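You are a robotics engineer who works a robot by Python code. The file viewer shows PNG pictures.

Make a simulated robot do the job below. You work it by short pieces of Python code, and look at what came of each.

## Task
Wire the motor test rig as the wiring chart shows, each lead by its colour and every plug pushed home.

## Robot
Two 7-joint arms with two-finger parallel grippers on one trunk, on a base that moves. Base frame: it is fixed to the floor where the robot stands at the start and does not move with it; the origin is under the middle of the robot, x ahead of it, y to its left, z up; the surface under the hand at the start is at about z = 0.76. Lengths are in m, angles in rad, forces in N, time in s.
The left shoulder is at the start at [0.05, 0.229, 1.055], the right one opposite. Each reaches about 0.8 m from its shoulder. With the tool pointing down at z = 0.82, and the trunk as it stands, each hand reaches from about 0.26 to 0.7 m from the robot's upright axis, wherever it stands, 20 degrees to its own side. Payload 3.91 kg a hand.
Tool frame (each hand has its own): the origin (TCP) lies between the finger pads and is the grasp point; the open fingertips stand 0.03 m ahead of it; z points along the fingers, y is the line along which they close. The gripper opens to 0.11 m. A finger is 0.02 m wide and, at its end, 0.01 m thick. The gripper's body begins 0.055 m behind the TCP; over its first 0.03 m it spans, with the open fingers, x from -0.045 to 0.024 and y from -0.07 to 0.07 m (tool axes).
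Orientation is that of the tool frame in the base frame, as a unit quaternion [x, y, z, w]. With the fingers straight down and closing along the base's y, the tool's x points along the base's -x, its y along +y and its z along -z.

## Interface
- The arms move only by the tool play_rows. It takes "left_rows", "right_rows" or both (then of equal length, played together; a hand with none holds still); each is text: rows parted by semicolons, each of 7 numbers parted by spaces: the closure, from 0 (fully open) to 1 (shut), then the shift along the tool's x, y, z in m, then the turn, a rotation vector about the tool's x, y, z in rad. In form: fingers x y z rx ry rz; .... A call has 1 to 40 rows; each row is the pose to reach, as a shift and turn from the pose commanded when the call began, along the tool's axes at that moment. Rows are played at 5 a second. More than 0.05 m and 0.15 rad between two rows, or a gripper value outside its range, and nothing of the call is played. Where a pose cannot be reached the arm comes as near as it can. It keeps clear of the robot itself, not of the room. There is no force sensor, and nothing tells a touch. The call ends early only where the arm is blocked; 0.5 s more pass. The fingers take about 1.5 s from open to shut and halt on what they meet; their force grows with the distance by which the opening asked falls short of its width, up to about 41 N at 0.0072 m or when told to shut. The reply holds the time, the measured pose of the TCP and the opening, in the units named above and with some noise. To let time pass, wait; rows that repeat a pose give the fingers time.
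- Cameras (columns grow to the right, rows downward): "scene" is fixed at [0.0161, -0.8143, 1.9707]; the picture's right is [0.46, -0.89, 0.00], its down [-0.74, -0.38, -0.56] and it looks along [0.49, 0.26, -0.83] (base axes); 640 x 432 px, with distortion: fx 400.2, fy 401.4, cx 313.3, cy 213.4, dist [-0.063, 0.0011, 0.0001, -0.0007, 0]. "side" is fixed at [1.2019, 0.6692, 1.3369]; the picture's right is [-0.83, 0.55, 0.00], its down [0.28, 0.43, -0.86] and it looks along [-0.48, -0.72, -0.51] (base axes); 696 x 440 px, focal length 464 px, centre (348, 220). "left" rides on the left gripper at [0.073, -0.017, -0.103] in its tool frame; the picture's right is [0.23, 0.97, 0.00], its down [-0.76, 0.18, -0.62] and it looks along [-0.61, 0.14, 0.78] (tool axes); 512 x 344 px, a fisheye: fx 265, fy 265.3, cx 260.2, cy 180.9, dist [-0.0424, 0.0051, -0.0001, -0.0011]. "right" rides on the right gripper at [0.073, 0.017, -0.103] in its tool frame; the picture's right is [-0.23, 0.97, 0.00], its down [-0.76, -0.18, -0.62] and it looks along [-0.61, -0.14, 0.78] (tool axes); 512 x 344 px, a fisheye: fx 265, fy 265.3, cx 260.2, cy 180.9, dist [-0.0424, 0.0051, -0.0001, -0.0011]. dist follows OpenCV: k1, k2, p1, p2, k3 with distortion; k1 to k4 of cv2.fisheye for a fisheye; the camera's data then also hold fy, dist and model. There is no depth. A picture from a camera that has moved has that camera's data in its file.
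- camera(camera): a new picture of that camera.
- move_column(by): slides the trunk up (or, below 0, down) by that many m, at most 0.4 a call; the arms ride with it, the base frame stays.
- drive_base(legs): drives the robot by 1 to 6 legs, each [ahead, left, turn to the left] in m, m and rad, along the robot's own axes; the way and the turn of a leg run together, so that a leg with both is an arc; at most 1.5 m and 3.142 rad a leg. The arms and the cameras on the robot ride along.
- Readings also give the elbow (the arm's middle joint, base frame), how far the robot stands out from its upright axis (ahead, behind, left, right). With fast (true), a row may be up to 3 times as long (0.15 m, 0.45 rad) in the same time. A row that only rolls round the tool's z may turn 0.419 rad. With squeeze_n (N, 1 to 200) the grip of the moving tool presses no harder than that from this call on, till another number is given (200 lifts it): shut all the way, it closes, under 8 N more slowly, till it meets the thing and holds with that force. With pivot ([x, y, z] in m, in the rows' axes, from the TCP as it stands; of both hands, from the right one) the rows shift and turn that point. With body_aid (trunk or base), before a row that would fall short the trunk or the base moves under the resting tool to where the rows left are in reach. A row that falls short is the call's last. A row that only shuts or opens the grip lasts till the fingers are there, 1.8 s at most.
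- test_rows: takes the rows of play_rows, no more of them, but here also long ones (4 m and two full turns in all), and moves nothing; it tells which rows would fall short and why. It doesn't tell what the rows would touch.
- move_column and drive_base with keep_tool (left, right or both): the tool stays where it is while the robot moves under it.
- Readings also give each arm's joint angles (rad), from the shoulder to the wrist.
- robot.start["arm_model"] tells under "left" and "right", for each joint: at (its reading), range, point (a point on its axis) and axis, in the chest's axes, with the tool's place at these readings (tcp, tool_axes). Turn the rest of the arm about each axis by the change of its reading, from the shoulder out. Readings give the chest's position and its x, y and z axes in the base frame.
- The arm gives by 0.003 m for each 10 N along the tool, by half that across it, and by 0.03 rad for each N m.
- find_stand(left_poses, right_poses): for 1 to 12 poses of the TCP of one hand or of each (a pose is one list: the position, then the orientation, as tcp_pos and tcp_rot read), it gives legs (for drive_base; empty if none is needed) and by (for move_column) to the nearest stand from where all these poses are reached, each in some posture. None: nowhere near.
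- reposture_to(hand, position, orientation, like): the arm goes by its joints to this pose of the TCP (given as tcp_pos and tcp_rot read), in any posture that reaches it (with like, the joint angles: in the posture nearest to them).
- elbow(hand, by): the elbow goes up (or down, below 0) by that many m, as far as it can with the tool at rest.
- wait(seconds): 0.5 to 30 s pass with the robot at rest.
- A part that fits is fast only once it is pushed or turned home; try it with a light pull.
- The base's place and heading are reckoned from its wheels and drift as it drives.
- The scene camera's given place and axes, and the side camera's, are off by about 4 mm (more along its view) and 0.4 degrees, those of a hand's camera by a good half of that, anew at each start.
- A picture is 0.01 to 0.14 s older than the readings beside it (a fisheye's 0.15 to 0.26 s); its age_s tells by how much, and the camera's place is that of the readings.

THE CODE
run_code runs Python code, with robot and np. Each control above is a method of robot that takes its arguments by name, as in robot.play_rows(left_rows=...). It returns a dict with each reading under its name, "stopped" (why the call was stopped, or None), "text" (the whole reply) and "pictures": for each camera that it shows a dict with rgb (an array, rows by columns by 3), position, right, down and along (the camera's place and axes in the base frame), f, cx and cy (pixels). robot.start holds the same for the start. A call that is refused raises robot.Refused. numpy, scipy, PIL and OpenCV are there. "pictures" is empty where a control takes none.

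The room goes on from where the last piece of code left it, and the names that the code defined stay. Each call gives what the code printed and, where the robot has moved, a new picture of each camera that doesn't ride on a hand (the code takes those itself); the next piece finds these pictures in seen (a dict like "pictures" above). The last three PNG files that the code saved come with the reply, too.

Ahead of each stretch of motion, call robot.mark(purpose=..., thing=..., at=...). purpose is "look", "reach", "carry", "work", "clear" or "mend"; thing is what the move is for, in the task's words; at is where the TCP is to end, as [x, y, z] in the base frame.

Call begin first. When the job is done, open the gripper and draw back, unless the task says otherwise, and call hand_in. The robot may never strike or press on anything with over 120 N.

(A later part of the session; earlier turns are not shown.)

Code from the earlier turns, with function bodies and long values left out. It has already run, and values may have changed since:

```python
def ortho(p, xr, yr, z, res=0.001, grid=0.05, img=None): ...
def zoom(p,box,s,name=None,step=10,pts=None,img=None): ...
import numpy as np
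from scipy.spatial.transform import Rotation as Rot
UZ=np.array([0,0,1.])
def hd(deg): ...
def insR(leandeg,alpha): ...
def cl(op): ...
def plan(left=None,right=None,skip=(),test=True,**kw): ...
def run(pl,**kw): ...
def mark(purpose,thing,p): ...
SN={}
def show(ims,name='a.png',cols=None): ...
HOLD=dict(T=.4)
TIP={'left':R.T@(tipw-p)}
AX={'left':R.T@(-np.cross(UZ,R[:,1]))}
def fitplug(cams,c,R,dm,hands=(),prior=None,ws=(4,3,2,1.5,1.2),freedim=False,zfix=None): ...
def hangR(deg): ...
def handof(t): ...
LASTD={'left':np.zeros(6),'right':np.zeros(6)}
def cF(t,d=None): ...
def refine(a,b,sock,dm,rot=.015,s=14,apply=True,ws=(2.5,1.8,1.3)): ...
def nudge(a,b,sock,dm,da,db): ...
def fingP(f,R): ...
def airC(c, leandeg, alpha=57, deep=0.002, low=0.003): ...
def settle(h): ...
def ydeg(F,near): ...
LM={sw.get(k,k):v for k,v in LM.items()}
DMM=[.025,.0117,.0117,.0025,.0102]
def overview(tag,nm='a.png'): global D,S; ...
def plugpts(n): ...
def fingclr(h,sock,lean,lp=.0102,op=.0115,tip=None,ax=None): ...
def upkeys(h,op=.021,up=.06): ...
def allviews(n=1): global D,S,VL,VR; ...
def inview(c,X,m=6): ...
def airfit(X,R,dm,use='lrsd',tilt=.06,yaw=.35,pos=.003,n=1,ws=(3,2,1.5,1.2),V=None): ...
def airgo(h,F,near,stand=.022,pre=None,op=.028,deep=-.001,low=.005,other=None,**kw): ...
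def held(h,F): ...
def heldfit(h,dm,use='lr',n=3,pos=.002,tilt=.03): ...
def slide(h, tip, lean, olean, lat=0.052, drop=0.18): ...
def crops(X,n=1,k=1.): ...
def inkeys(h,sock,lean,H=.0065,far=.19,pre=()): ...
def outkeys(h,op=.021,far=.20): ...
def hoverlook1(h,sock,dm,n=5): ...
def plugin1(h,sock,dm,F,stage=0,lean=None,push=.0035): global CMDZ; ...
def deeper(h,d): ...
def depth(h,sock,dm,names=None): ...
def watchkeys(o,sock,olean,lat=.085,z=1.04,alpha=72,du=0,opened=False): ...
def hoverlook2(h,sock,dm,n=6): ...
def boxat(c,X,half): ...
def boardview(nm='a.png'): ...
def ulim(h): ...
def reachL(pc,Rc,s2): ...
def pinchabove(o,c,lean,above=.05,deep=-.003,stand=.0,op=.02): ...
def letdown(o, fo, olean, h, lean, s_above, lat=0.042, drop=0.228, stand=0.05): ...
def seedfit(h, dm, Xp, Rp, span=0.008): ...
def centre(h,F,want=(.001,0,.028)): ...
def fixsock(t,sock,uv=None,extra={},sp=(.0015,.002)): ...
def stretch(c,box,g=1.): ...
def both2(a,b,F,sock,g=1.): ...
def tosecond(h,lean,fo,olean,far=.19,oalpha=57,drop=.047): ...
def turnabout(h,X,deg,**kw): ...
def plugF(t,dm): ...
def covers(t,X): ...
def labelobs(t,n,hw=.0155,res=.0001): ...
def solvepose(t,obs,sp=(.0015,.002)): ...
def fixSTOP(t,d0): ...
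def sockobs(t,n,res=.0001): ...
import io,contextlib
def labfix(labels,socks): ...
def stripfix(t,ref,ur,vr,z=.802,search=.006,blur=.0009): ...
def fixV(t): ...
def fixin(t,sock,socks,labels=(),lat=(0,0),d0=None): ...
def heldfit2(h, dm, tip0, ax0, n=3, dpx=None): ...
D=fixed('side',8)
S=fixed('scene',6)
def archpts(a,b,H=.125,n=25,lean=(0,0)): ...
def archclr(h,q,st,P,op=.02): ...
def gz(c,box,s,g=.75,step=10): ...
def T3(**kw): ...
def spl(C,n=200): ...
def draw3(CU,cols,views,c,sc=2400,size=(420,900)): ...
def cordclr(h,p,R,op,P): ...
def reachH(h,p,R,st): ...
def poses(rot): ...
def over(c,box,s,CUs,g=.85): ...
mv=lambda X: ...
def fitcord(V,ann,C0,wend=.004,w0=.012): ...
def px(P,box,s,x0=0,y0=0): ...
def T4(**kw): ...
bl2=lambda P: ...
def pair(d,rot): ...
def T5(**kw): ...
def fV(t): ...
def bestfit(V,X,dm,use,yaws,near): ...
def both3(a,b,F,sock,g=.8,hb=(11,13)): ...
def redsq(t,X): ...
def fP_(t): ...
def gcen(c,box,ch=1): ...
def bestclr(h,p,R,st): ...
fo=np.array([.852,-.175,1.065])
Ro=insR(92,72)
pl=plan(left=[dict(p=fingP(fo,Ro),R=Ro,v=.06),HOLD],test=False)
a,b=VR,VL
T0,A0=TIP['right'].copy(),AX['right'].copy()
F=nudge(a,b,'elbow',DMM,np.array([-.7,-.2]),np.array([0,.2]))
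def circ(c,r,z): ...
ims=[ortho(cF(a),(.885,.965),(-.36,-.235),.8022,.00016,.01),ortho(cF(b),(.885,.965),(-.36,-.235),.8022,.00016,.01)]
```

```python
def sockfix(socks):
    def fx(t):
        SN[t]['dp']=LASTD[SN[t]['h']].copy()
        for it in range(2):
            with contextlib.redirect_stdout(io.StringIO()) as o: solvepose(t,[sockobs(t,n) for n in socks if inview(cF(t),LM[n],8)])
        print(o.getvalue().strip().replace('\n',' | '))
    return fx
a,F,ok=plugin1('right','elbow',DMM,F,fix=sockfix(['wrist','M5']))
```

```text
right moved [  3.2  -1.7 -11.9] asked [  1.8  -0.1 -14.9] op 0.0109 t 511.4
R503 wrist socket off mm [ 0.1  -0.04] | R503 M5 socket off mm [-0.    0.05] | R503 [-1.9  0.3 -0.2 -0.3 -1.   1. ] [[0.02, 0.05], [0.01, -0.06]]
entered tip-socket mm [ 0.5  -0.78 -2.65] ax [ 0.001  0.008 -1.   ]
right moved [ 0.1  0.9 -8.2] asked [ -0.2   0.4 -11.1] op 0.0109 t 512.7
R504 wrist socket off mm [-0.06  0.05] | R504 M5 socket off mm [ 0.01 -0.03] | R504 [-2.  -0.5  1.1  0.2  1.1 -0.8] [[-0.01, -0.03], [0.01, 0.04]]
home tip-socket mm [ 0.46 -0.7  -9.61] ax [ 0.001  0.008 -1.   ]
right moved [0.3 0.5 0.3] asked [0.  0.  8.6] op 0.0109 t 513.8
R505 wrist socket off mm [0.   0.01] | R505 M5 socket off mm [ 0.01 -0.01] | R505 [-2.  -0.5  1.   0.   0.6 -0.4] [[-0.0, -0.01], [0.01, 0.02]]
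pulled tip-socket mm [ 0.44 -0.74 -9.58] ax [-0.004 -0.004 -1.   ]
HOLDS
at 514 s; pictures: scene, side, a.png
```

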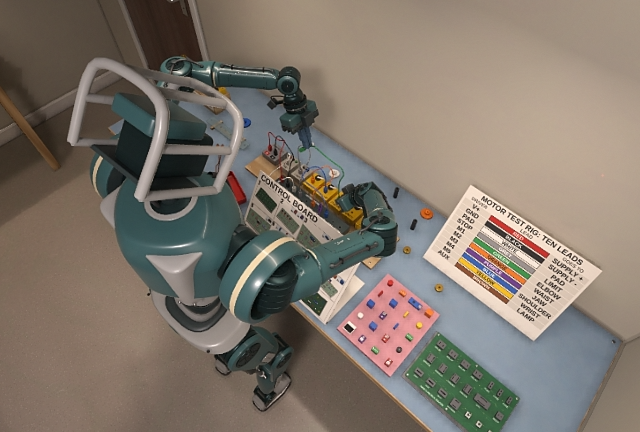

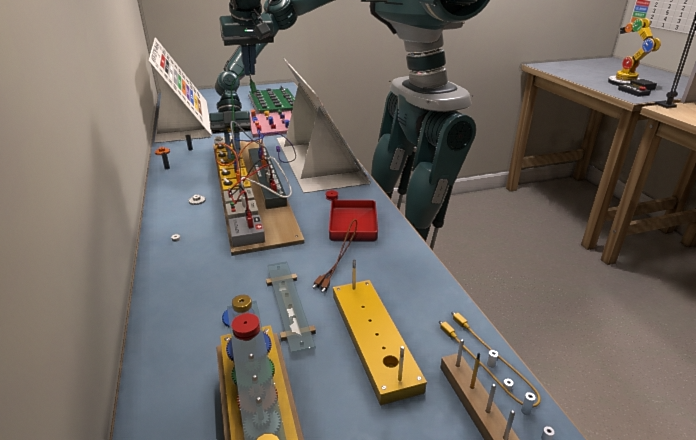

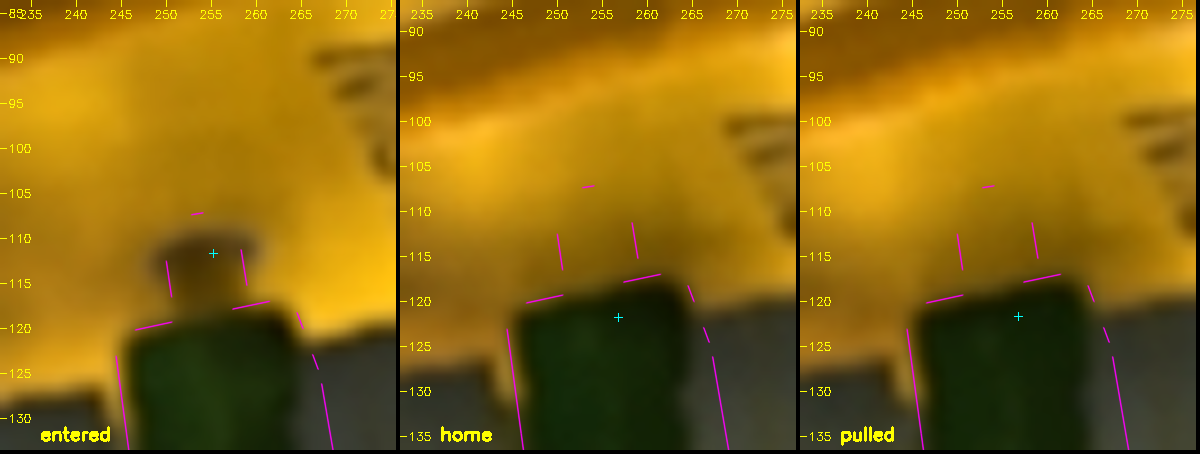

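```python
V,X=tosecond('right',-92,(.815,-.19,1.065),120,far=.17,drop=.046)
```

```text
left rows 25 err 0.0000 arm 0.168 sign row 19 hand 0.086 sign row 20 margin 0.56 j4 qend [ 1.63  0.77 -1.7   1.95  1.54 -0.9   0.07]
right rows 25 err 0.0002 arm 0.034 sign row 2 hand 0.020 mods row 3 margin 0.35 j3 qend [ 1.9   0.46 -2.21  1.75  2.16 -0.52 -0.58]
arms apart 0.073 row 22; tips 0.080..0.280 end 0.080
["left joints allow a turn about the tool's z of: [2.967, -2.967]", "right joints allow a turn about the tool's z of: [4.014, -2.618]"]
left off target [ 1.   0.9 -0.8] mm [-0.0008  0.0005 -0.0017] q [ 1.63  0.77 -1.7   1.94  1.54 -0.89  0.06] op 0.0017
right off target [-1.4 -1.3  2.8] mm [ 0.0016 -0.0038 -0.0035] q [ 1.92  0.46 -2.23  1.77  2.16 -0.51 -0.58] op 0.034
at 519 s; pictures: scene, side, a.png, b.png
```

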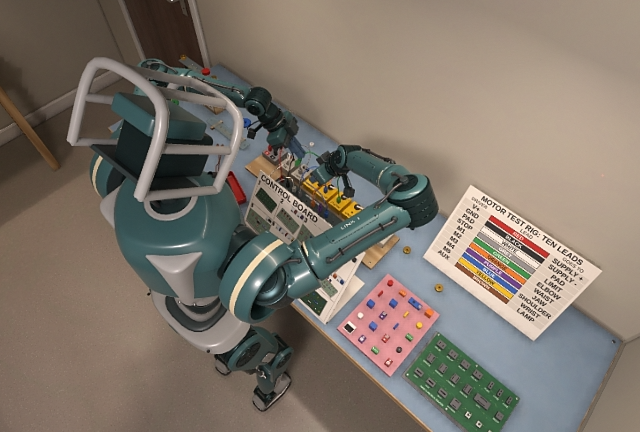

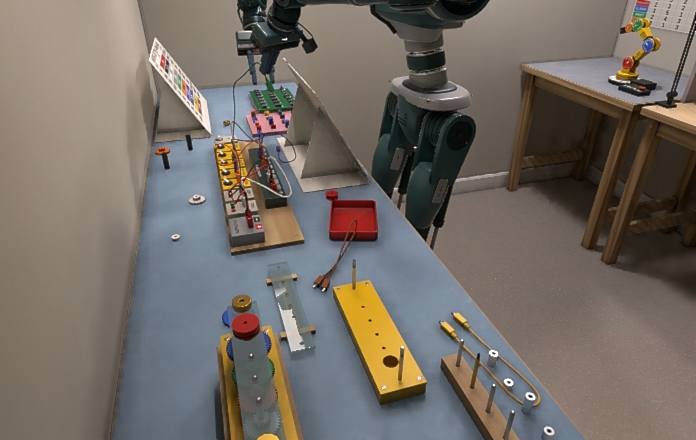

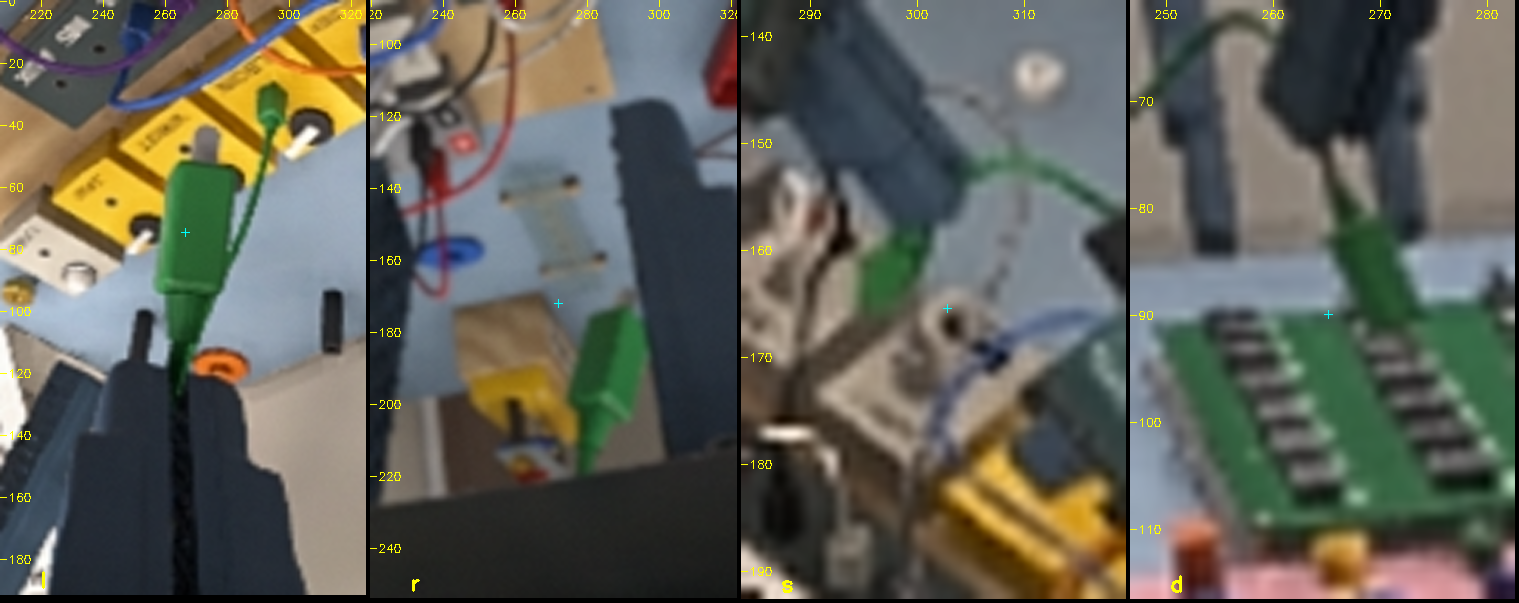

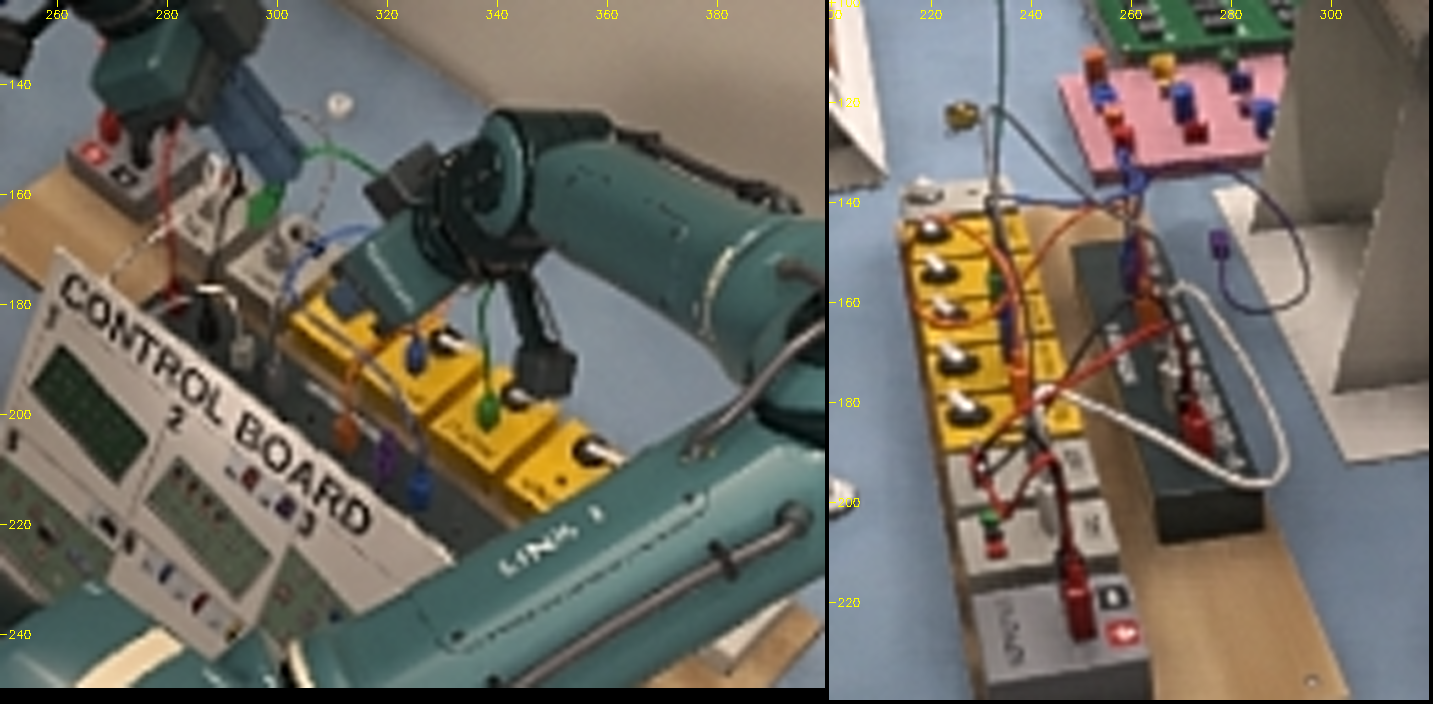

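```python
X=T5(l=(269.5,73),r=(286.5,189),s=(297.5,162),d=(269.7,86))
Xt=T5(l=(272.5,41),r=(292,168));ax0=(Xt-X)/np.linalg.norm(Xt-X);print(ax0)
def tiltR(ax,y0): return Rot.align_vectors([ax],[-UZ])[0].as_matrix()@hangR(y0)
hs=[handof(VL),handof(VR)];res=[]
for y0 in(-135,-120,-105,-90,-75,-60):
    F_=fitplug([V['l'],V['r']],X,tiltR(ax0,y0),DMM,hs,prior=[.003]*3+[.1,.1,.15],ws=(3,2,1.5,1.2));print(y0,round(F_['rms'],2),F_['n'],F_['ax'].round(2),F_['R'][:,1].round(2));res.append((F_['rms']-.012*F_['n'],F_))
F=min(res,key=lambda r:r[0])[1];F=airfit(F['c'],F['R'],DMM,'lr',V=V,ws=(1.8,1.3),yaw=.1)
```

```text
[ 0.806  -0.1762  1.0313] [[-0.8, -1.1], [1.2, 0.5], [0.0, -0.0], [-0.6, 0.1]]
[ 0.8003 -0.17    1.0116] [[-0.4, -0.4], [-0.3, 0.2]]
[-0.2681  0.2892 -0.919 ]
-135 0.21 24 [-0.31  0.35 -0.88] [-0.78 -0.63  0.03]
-120 0.3 20 [-0.33  0.39 -0.86] [-0.67 -0.74 -0.08]
-105 0.3 17 [-0.31  0.43 -0.85] [-0.52 -0.82 -0.23]
-90 0.29 23 [-0.31  0.43 -0.85] [ 0.08 -0.88 -0.47]
-75 0.25 24 [-0.29  0.35 -0.89] [ 0.42 -0.79 -0.45]
-60 0.27 25 [-0.29  0.36 -0.89] [ 0.41 -0.79 -0.46]
c [ 0.8067 -0.176   1.0307] tip [ 0.8    -0.1676  1.0107] ax [-0.294  0.366 -0.883] y [-0.847 -0.528  0.063] sd [0.07 0.11 0.1 ] [0.006 0.013 0.014] dm [25.  11.7 11.7  2.5 10.2] rms 0.22 n 25
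{'l': 10, 'r': 15}
at 519 s; pictures: a.png
```

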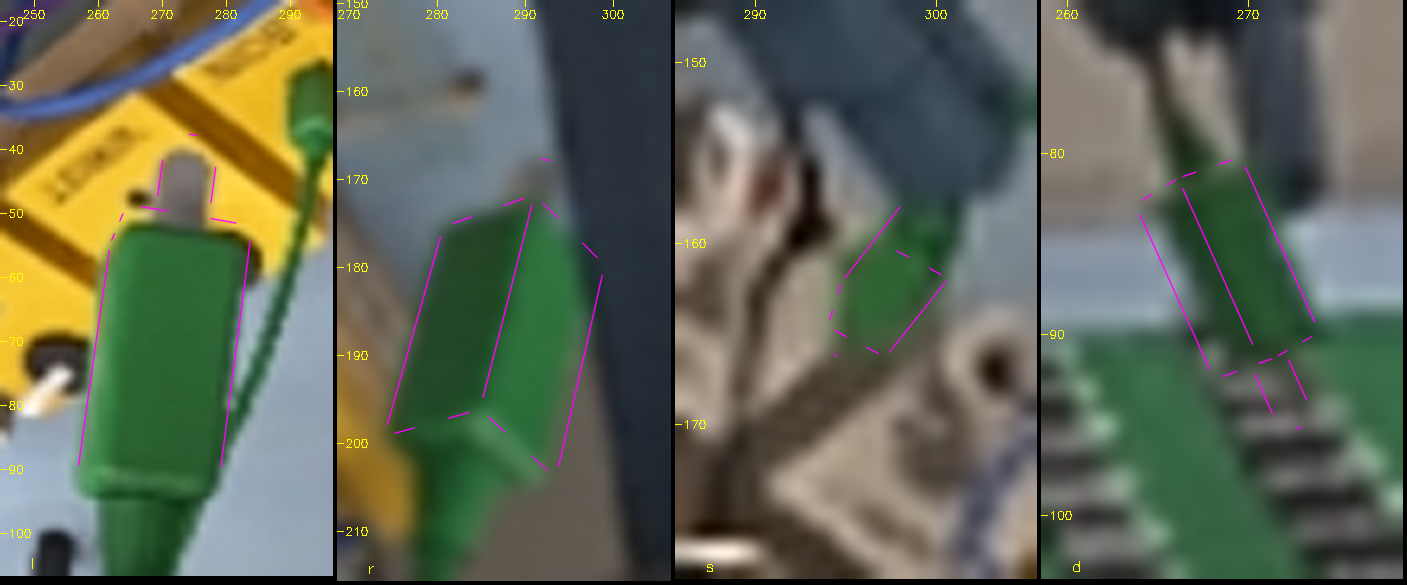

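```python
Ro=insR(96,33);fo=np.array([.815,-.185,1.07])
pl=plan(left=[dict(p=fingP(fo,Ro),R=Ro,v=.05,w=.4),HOLD],test=False);assert pl['left']['ck']['err']<.002 and pl['left']['ck']['arm']>.04
mark('carry','green lead, second plug offered upright',fingP(fo,Ro));run(pl)
X=fo+[0,0,-.04];V=crops(X,n=3)
```

```text
left rows 13 err 0.0001 arm 0.153 sign row 7 hand 0.072 sign row 10 margin 0.57 j4 qend [ 1.27  0.89 -1.42  1.74  2.18 -0.83 -1.04]
arms apart 0.076 row 0; tips 0.080..0.087 end 0.087
["left joints allow a turn about the tool's z of: [2.094, -4.363]"]
left off target [ 0.   1.4 -1. ] mm [ 0.0005 -0.006  -0.0003] q [ 1.26  0.88 -1.4   1.74  2.17 -0.84 -1.03] op 0.0017
at 522 s; pictures: scene, side, a.png
```

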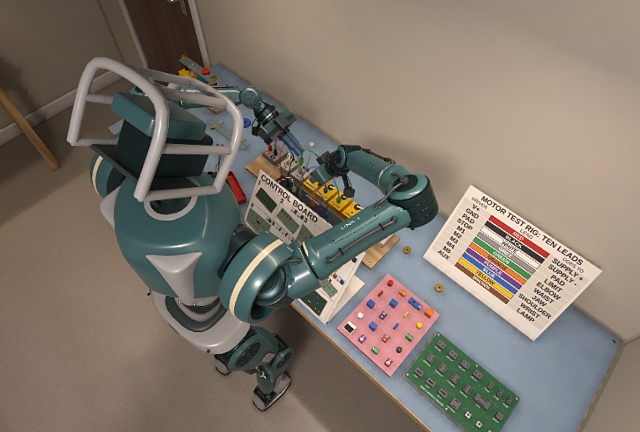

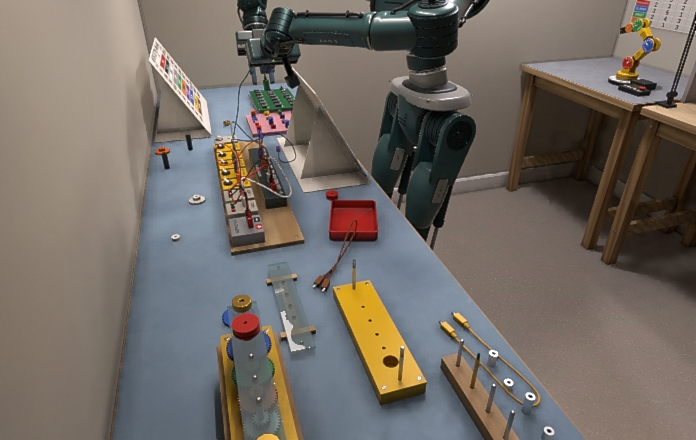

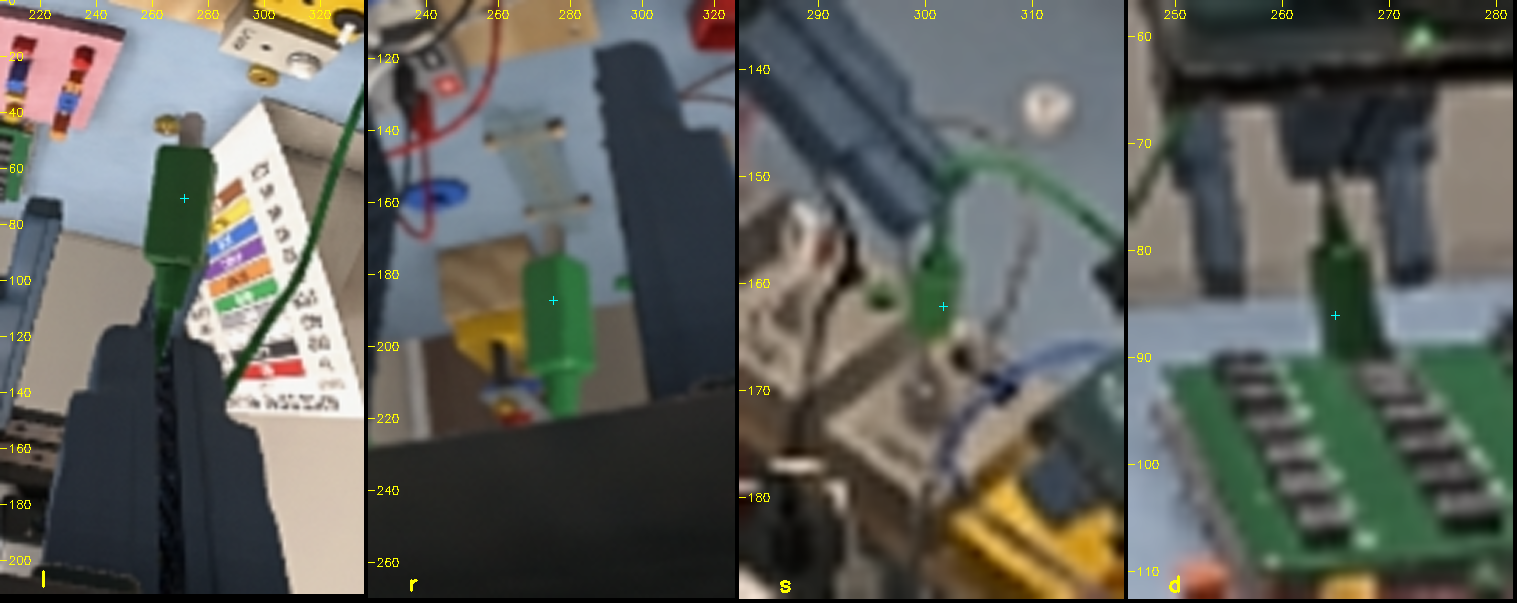

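```python
X=T5(l=(269.5,73),r=(277,191),s=(300.8,161.5),d=(266,85));F=bestfit(V,X,DMM,'lr',(-110,-95,-80,-65),-85)
```

```text
[ 0.8135 -0.1828  1.0327] [[-0.5, 0.0], [0.9, -0.3], [-0.1, -0.0], [-0.5, 0.0]]
-115.1 0.27 22 | -87.2 0.27 22 | -66.6 0.23 24 | -66.4 0.22 24 | 
c [ 0.8145 -0.1827  1.0332] tip [ 0.8127 -0.1816  1.0106] ax [-0.083  0.049 -0.995] y [ 0.399 -0.914 -0.078] sd [0.06 0.2  0.1 ] [0.019 0.007 0.014] dm [25.  11.7 11.7  2.5 10.2] rms 0.29 n 27
{'l': 13, 'r': 14}
at 522 s; pictures: a.png
```

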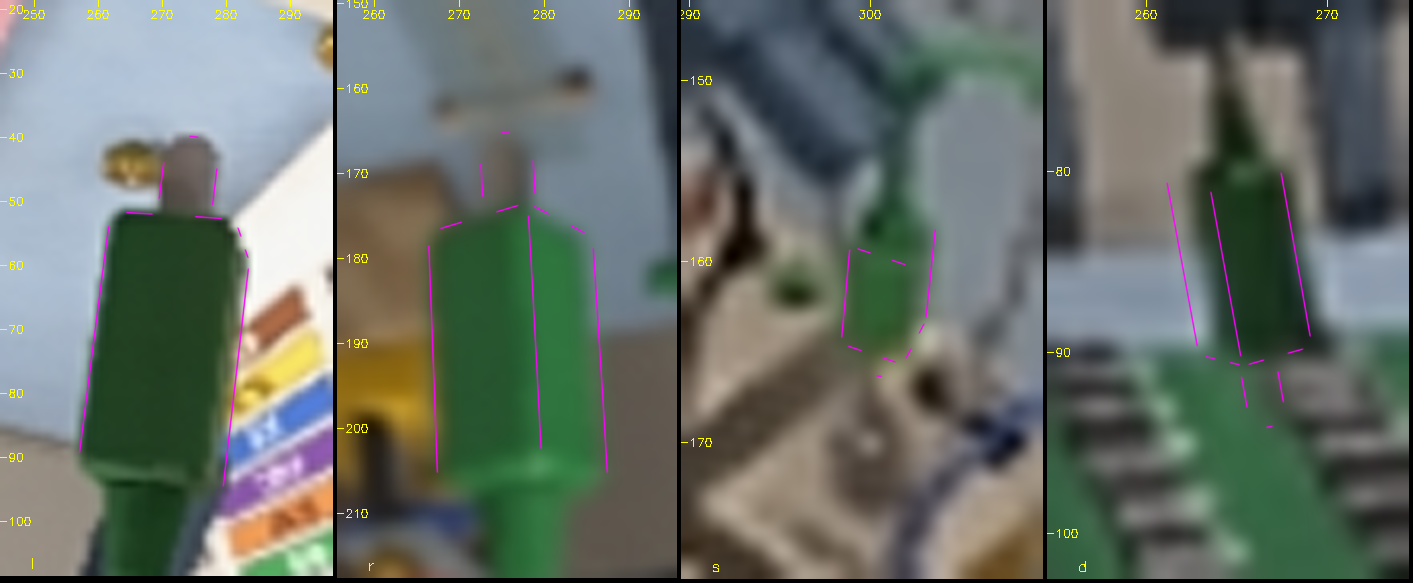

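```python
d=np.array([-.003,-.07,0]);fo=fo+d;X=F['c']+d
pa,Ra=airC(X,-68,alpha=59,deep=-.003,low=.006)
pl=plan(left=[dict(T=.3),dict(p=fingP(fo,Ro),R=Ro,v=.06),HOLD],right=[dict(p=pa+hd(-68)*.05,R=Ra,v=.08,c=cl(.03)),HOLD],test=False);assert max(pl[x]['ck']['err'] for x in pl)<.002 and pl['left']['ck']['arm']>.04
mark('reach','green lead, second plug',pa);run(pl)
V=crops(X,n=3,k=1.3)
```

```text
left rows 13 err 0.0002 arm 0.126 sign row 9 hand 0.052 sign row 10 margin 0.70 j5 qend [ 1.31  0.73 -1.48  1.76  2.04 -0.72 -0.84]
right rows 13 err 0.0001 arm 0.142 sign row 0 hand 0.058 sign row 0 margin 0.35 j3 qend [ 1.77  0.54 -2.02  1.52  2.3  -0.99 -1.21]
arms apart 0.065 row 10; tips 0.063..0.103 end 0.063
["left joints allow a turn about the tool's z of: [2.269, -4.363]", "right joints allow a turn about the tool's z of: [4.538, -1.92]"]
left off target [-0.9 -0.7  1.1] mm [ 0.0013  0.0022 -0.0003] q [ 1.33  0.73 -1.49  1.77  2.05 -0.72 -0.84] op 0.0017
right off target [-0.4  1.8 -1.6] mm [ 0.0018 -0.0001 -0.0007] q [ 1.77  0.54 -2.02  1.52  2.3  -0.98 -1.21] op 0.031
at 525 s; pictures: scene, side, a.png
```

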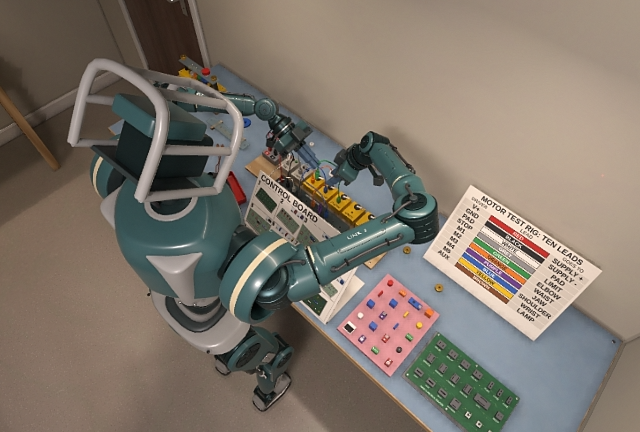

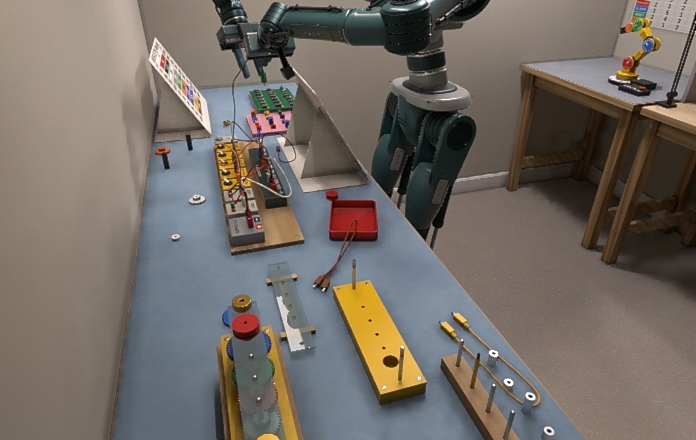

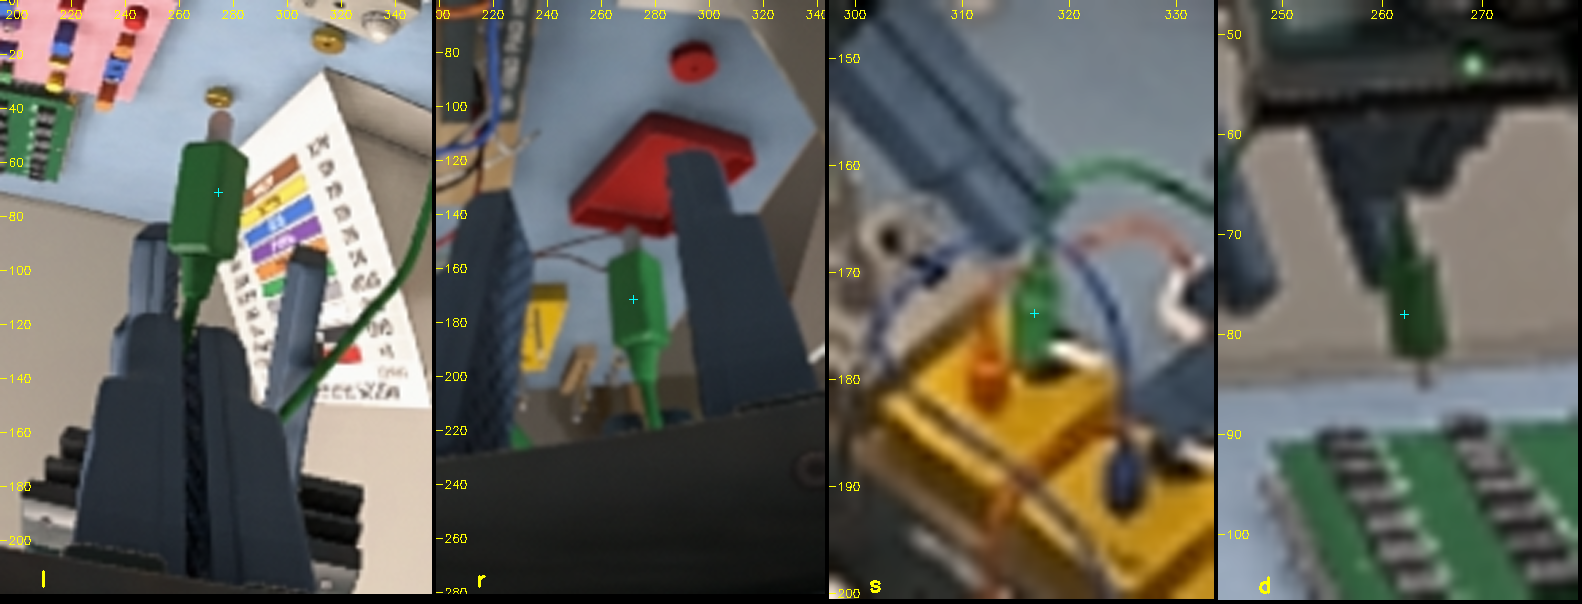

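```python
X=T5(l=(271,73),r=(273.5,172),s=(316.8,174),d=(263.3,77.5));F=bestfit(V,X,DMM,'lr',(-75,-60,-45),-65)
pts=np.array([(298,152),(320,125),(340,102),(349,85),(354,65)],float)
cs=np.array([(318,163),(320,160.5),(323,159.6),(327,161),(333,164.5),(338,168),(342,173)],float)
show([zoom(S,(300,140,360,215),8,None,10),zoom(D,(220,30,280,130),6,None,10)],'b.png')
```

```text
[ 0.8098 -0.2539  1.0344] [[-0.2, -0.8], [0.9, 0.1], [-0.2, 0.1], [-0.6, -0.2]]
-54.6 0.32 27 | -54.2 0.31 27 | -53.3 0.3 29 | 
c [ 0.8107 -0.255   1.0352] tip [ 0.8087 -0.2525  1.0128] ax [-0.088  0.11  -0.99 ] y [ 0.578 -0.803 -0.141] sd [0.07 0.19 0.09] [0.015 0.009 0.019] dm [25.  11.7 11.7  2.5 10.2] rms 0.32 n 27
{'l': 13, 'r': 14}
at 525 s; pictures: a.png, b.png
```

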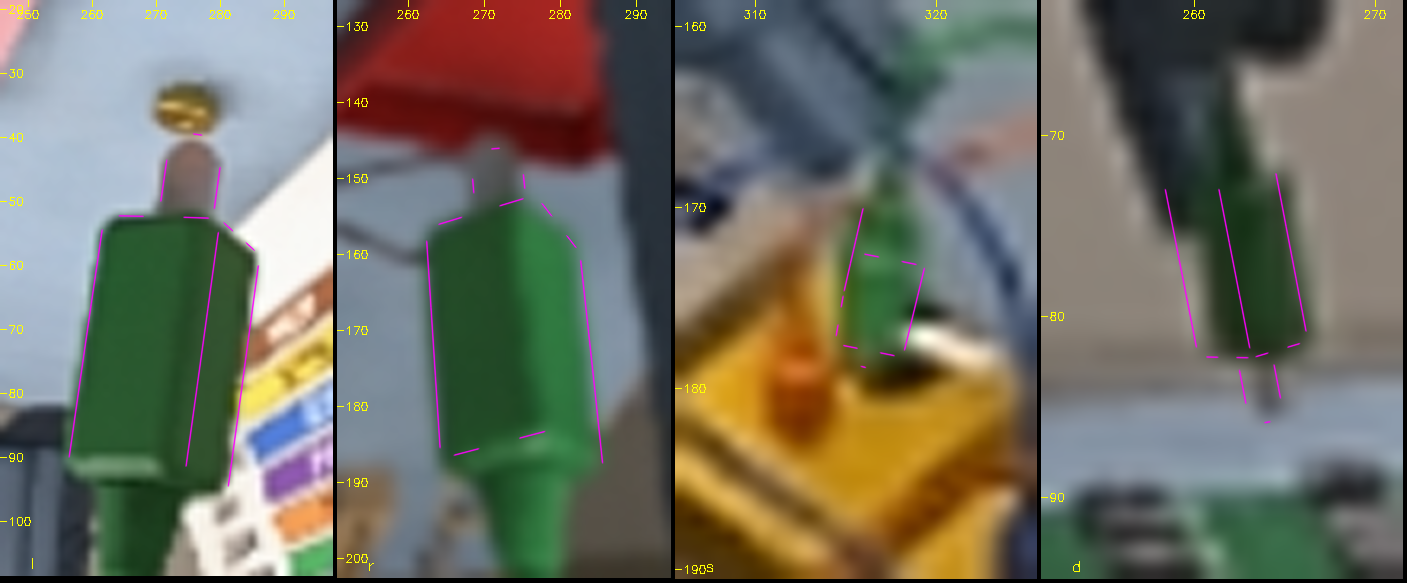

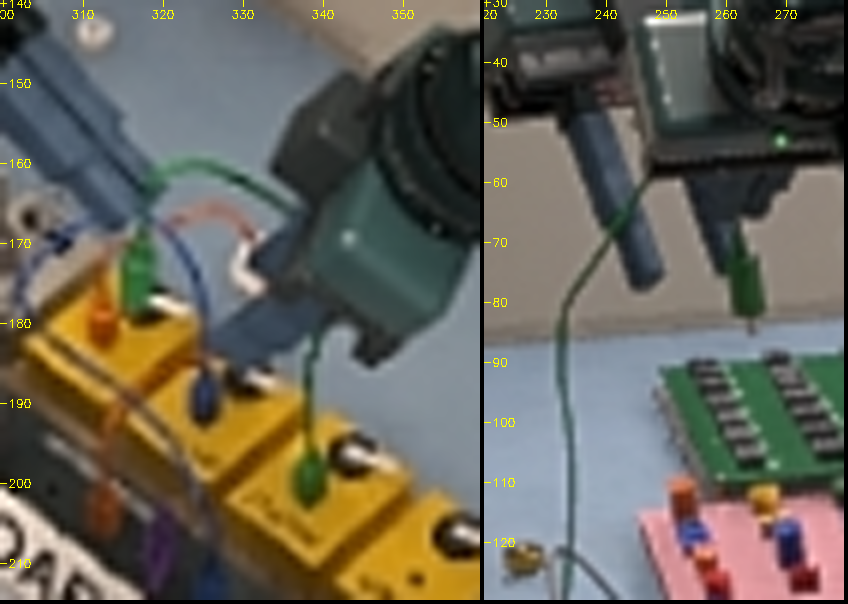

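```python
Fq=dict(F);Fq['R']=Rot.from_rotvec(F['ax']*np.radians(5)).as_matrix()@F['R']
airgo('right',Fq,-60,stand=.02,op=.024,deep=-.003,low=.006,alpha=59)
V=allviews(3);Xs=seedfit('right',DMM,F['c'],F['R'],span=.004)
F2=airfit(Xs,F['R'],DMM,'lr',V=V,pos=.003,yaw=.2);held('right',F2);print(ydeg(F2,-60))
show([over(V['l'],(200,10,360,180),4,{}),over(V['r'],(170,60,340,230),4,{})],'b.png')
```

```text
lean -59.3
right rows 9 err 0.0002 arm 0.185 sign row 4 hand 0.082 sign row 6 margin 0.46 j5 qend [ 1.66  0.46 -1.91  1.42  2.4  -1.06 -1.39]
arms apart 0.024 row 6; tips 0.036..0.062 end 0.036
["right joints allow a turn about the tool's z of: [4.538, -1.745]"]
right off target [-0.5 -0.4 -0.3] mm [-0.0038 -0.0024  0.0042] q [ 1.66  0.47 -1.91  1.44  2.4  -1.06 -1.38] op 0.0245
want centre [0.0019 0.     0.0273]
c [ 0.8121 -0.2569  1.0346] tip [ 0.8111 -0.2555  1.0119] ax [-0.045  0.063 -0.997] y [ 0.658 -0.749 -0.077] sd [0.07 0.17 0.08] [0.015 0.008 0.017] dm [25.  11.7 11.7  2.5 10.2] rms 0.22 n 21
{'l': 10, 'r': 11}
right TIP [ 0.0165 -0.0007  0.0449] AX [0.564 0.006 0.826] centre [ 0.0037 -0.0008  0.0261]
-48.683986962121516
at 526 s; pictures: scene, side, a.png, b.png
```

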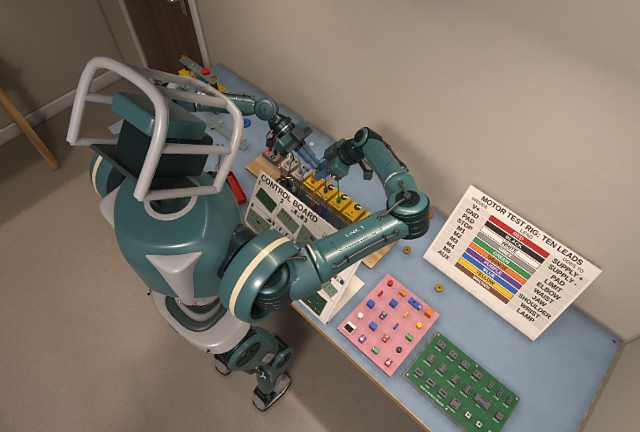

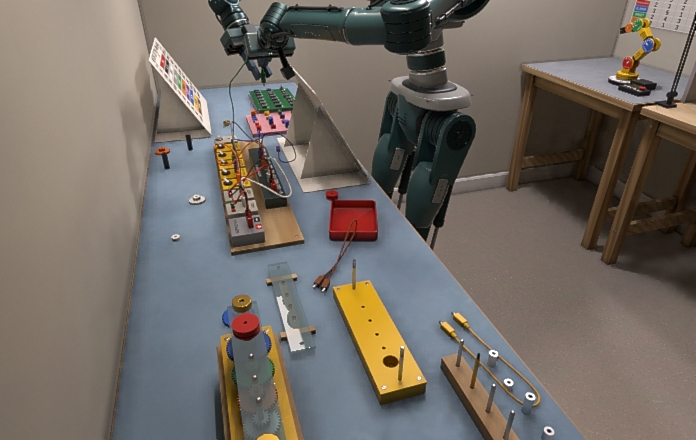

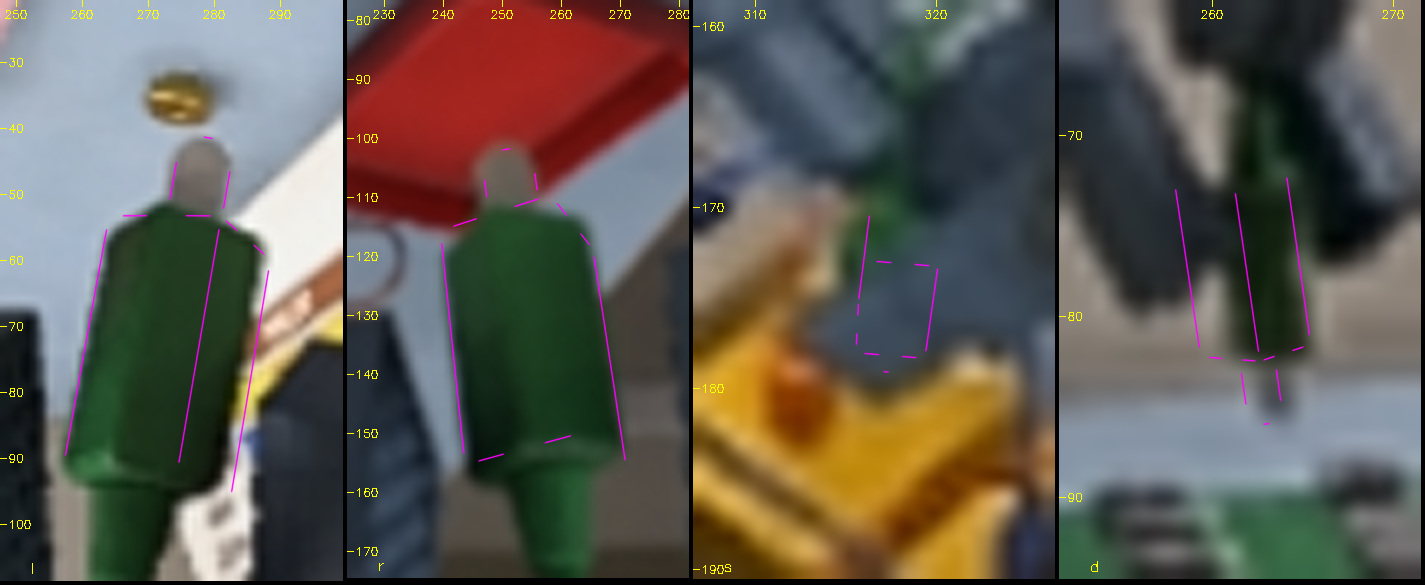

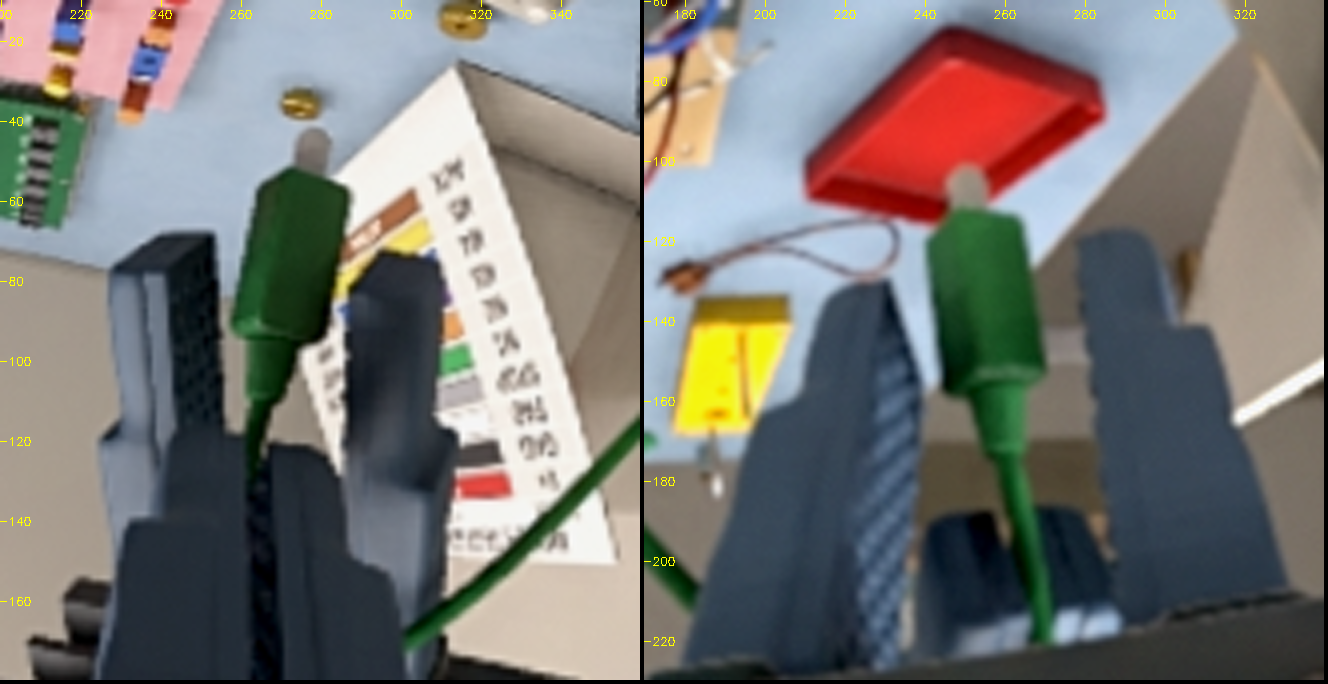

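```python
F2=bestfit(V,F2['c'],DMM,'lr',(-45,-35,-25,-15,-5),-30);held('right',F2);print(ydeg(F2,-30))
```

```text
-49.2 0.29 22 | -48.6 0.21 21 | -9.2 0.23 23 | -8.8 0.23 25 | -8.6 0.22 26 | 
c [ 0.8114 -0.2559  1.0346] tip [ 0.8113 -0.2567  1.0119] ax [-0.002 -0.032 -0.999] y [ 0.989 -0.148  0.003] sd [0.06 0.15 0.07] [0.007 0.013 0.017] dm [25.  11.7 11.7  2.5 10.2] rms 0.22 n 27
{'l': 14, 'r': 13}
right TIP [ 0.0174 -0.0003  0.0442] AX [0.647 0.018 0.763] centre [ 0.0028 -0.0007  0.0269]
-8.507704228310459
at 526 s; pictures: a.png
```

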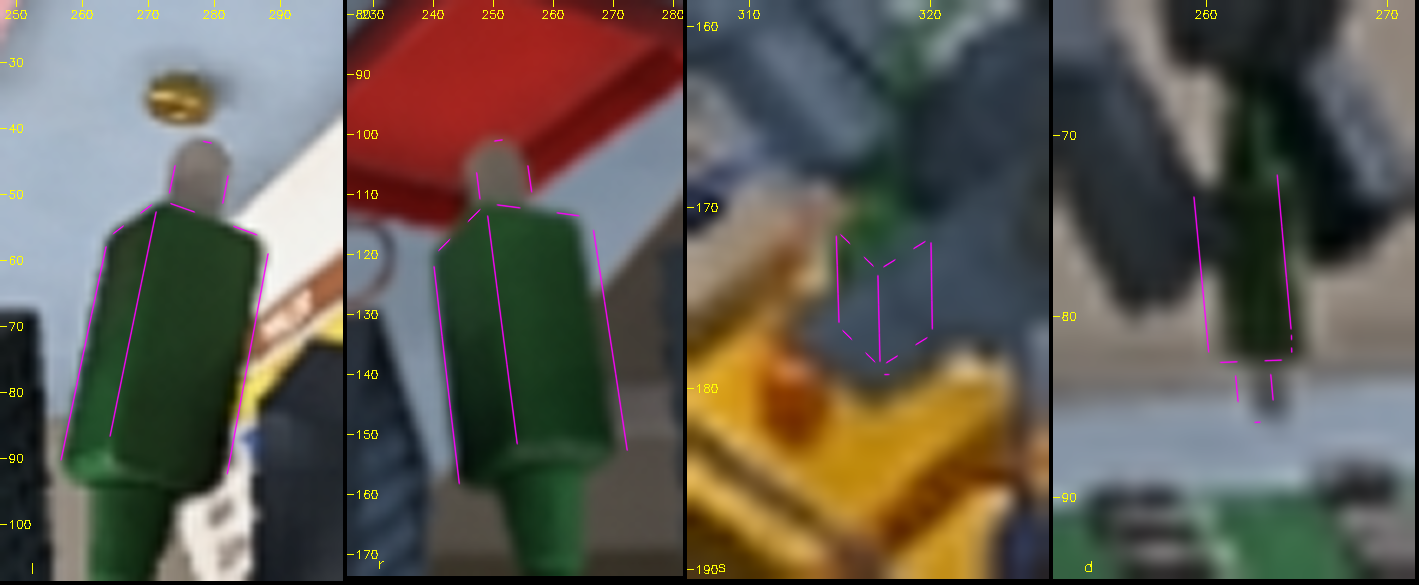

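```python
pa,Ra=airC(F2['c']+[-.001,.001,0],-95,alpha=59,deep=-.003,low=.006)
pl=plan(right=[dict(p=pa,R=Ra,v=.04,w=.45),HOLD],test=False);assert pl['right']['ck']['err']<.002;run(pl)
V=allviews(3);Xs=seedfit('right',DMM,F2['c'],F2['R'],span=.004)
F3=bestfit(V,Xs,DMM,'lr',(-125,-110,-95,-80,-65,-50),-95);held('right',F3);print(ydeg(F3,-95))
show([over(V['l'],(200,10,360,180),4,{}),over(V['r'],(170,60,340,230),4,{})],'b.png')
```

```text
right rows 13 err 0.0001 arm 0.155 sign row 9 hand 0.069 sign row 10 margin 0.30 j3 qend [ 1.99  0.43 -2.26  1.79  2.17 -0.51 -0.48]
arms apart 0.024 row 10; tips 0.036..0.036 end 0.036
["right joints allow a turn about the tool's z of: [4.014, -2.618]"]
right off target [-0.3  0.2  0.6] mm [ 0.0031  0.0011 -0.0032] q [ 1.98  0.45 -2.25  1.8   2.14 -0.52 -0.47] op 0.0245
-127.1 0.29 31 | -122.7 0.27 21 | -98.8 0.18 22 | -77.3 0.23 22 | -135.8 0.32 27 | -135.1 0.26 22 | 
c [ 0.8099 -0.2538  1.0361] tip [ 0.8084 -0.2523  1.0135] ax [-0.067  0.065 -0.996] y [-0.164 -0.985 -0.053] sd [0.05 0.17 0.1 ] [0.015 0.007 0.014] dm [25.  11.7 11.7  2.5 10.2] rms 0.25 n 24
{'l': 14, 'r': 10}
right TIP [0.0113 0.0019 0.0471] AX [0.465 0.071 0.882] centre [0.0008 0.0003 0.0271]
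-99.4479792837394
at 529 s; pictures: scene, side, a.png, b.png
```

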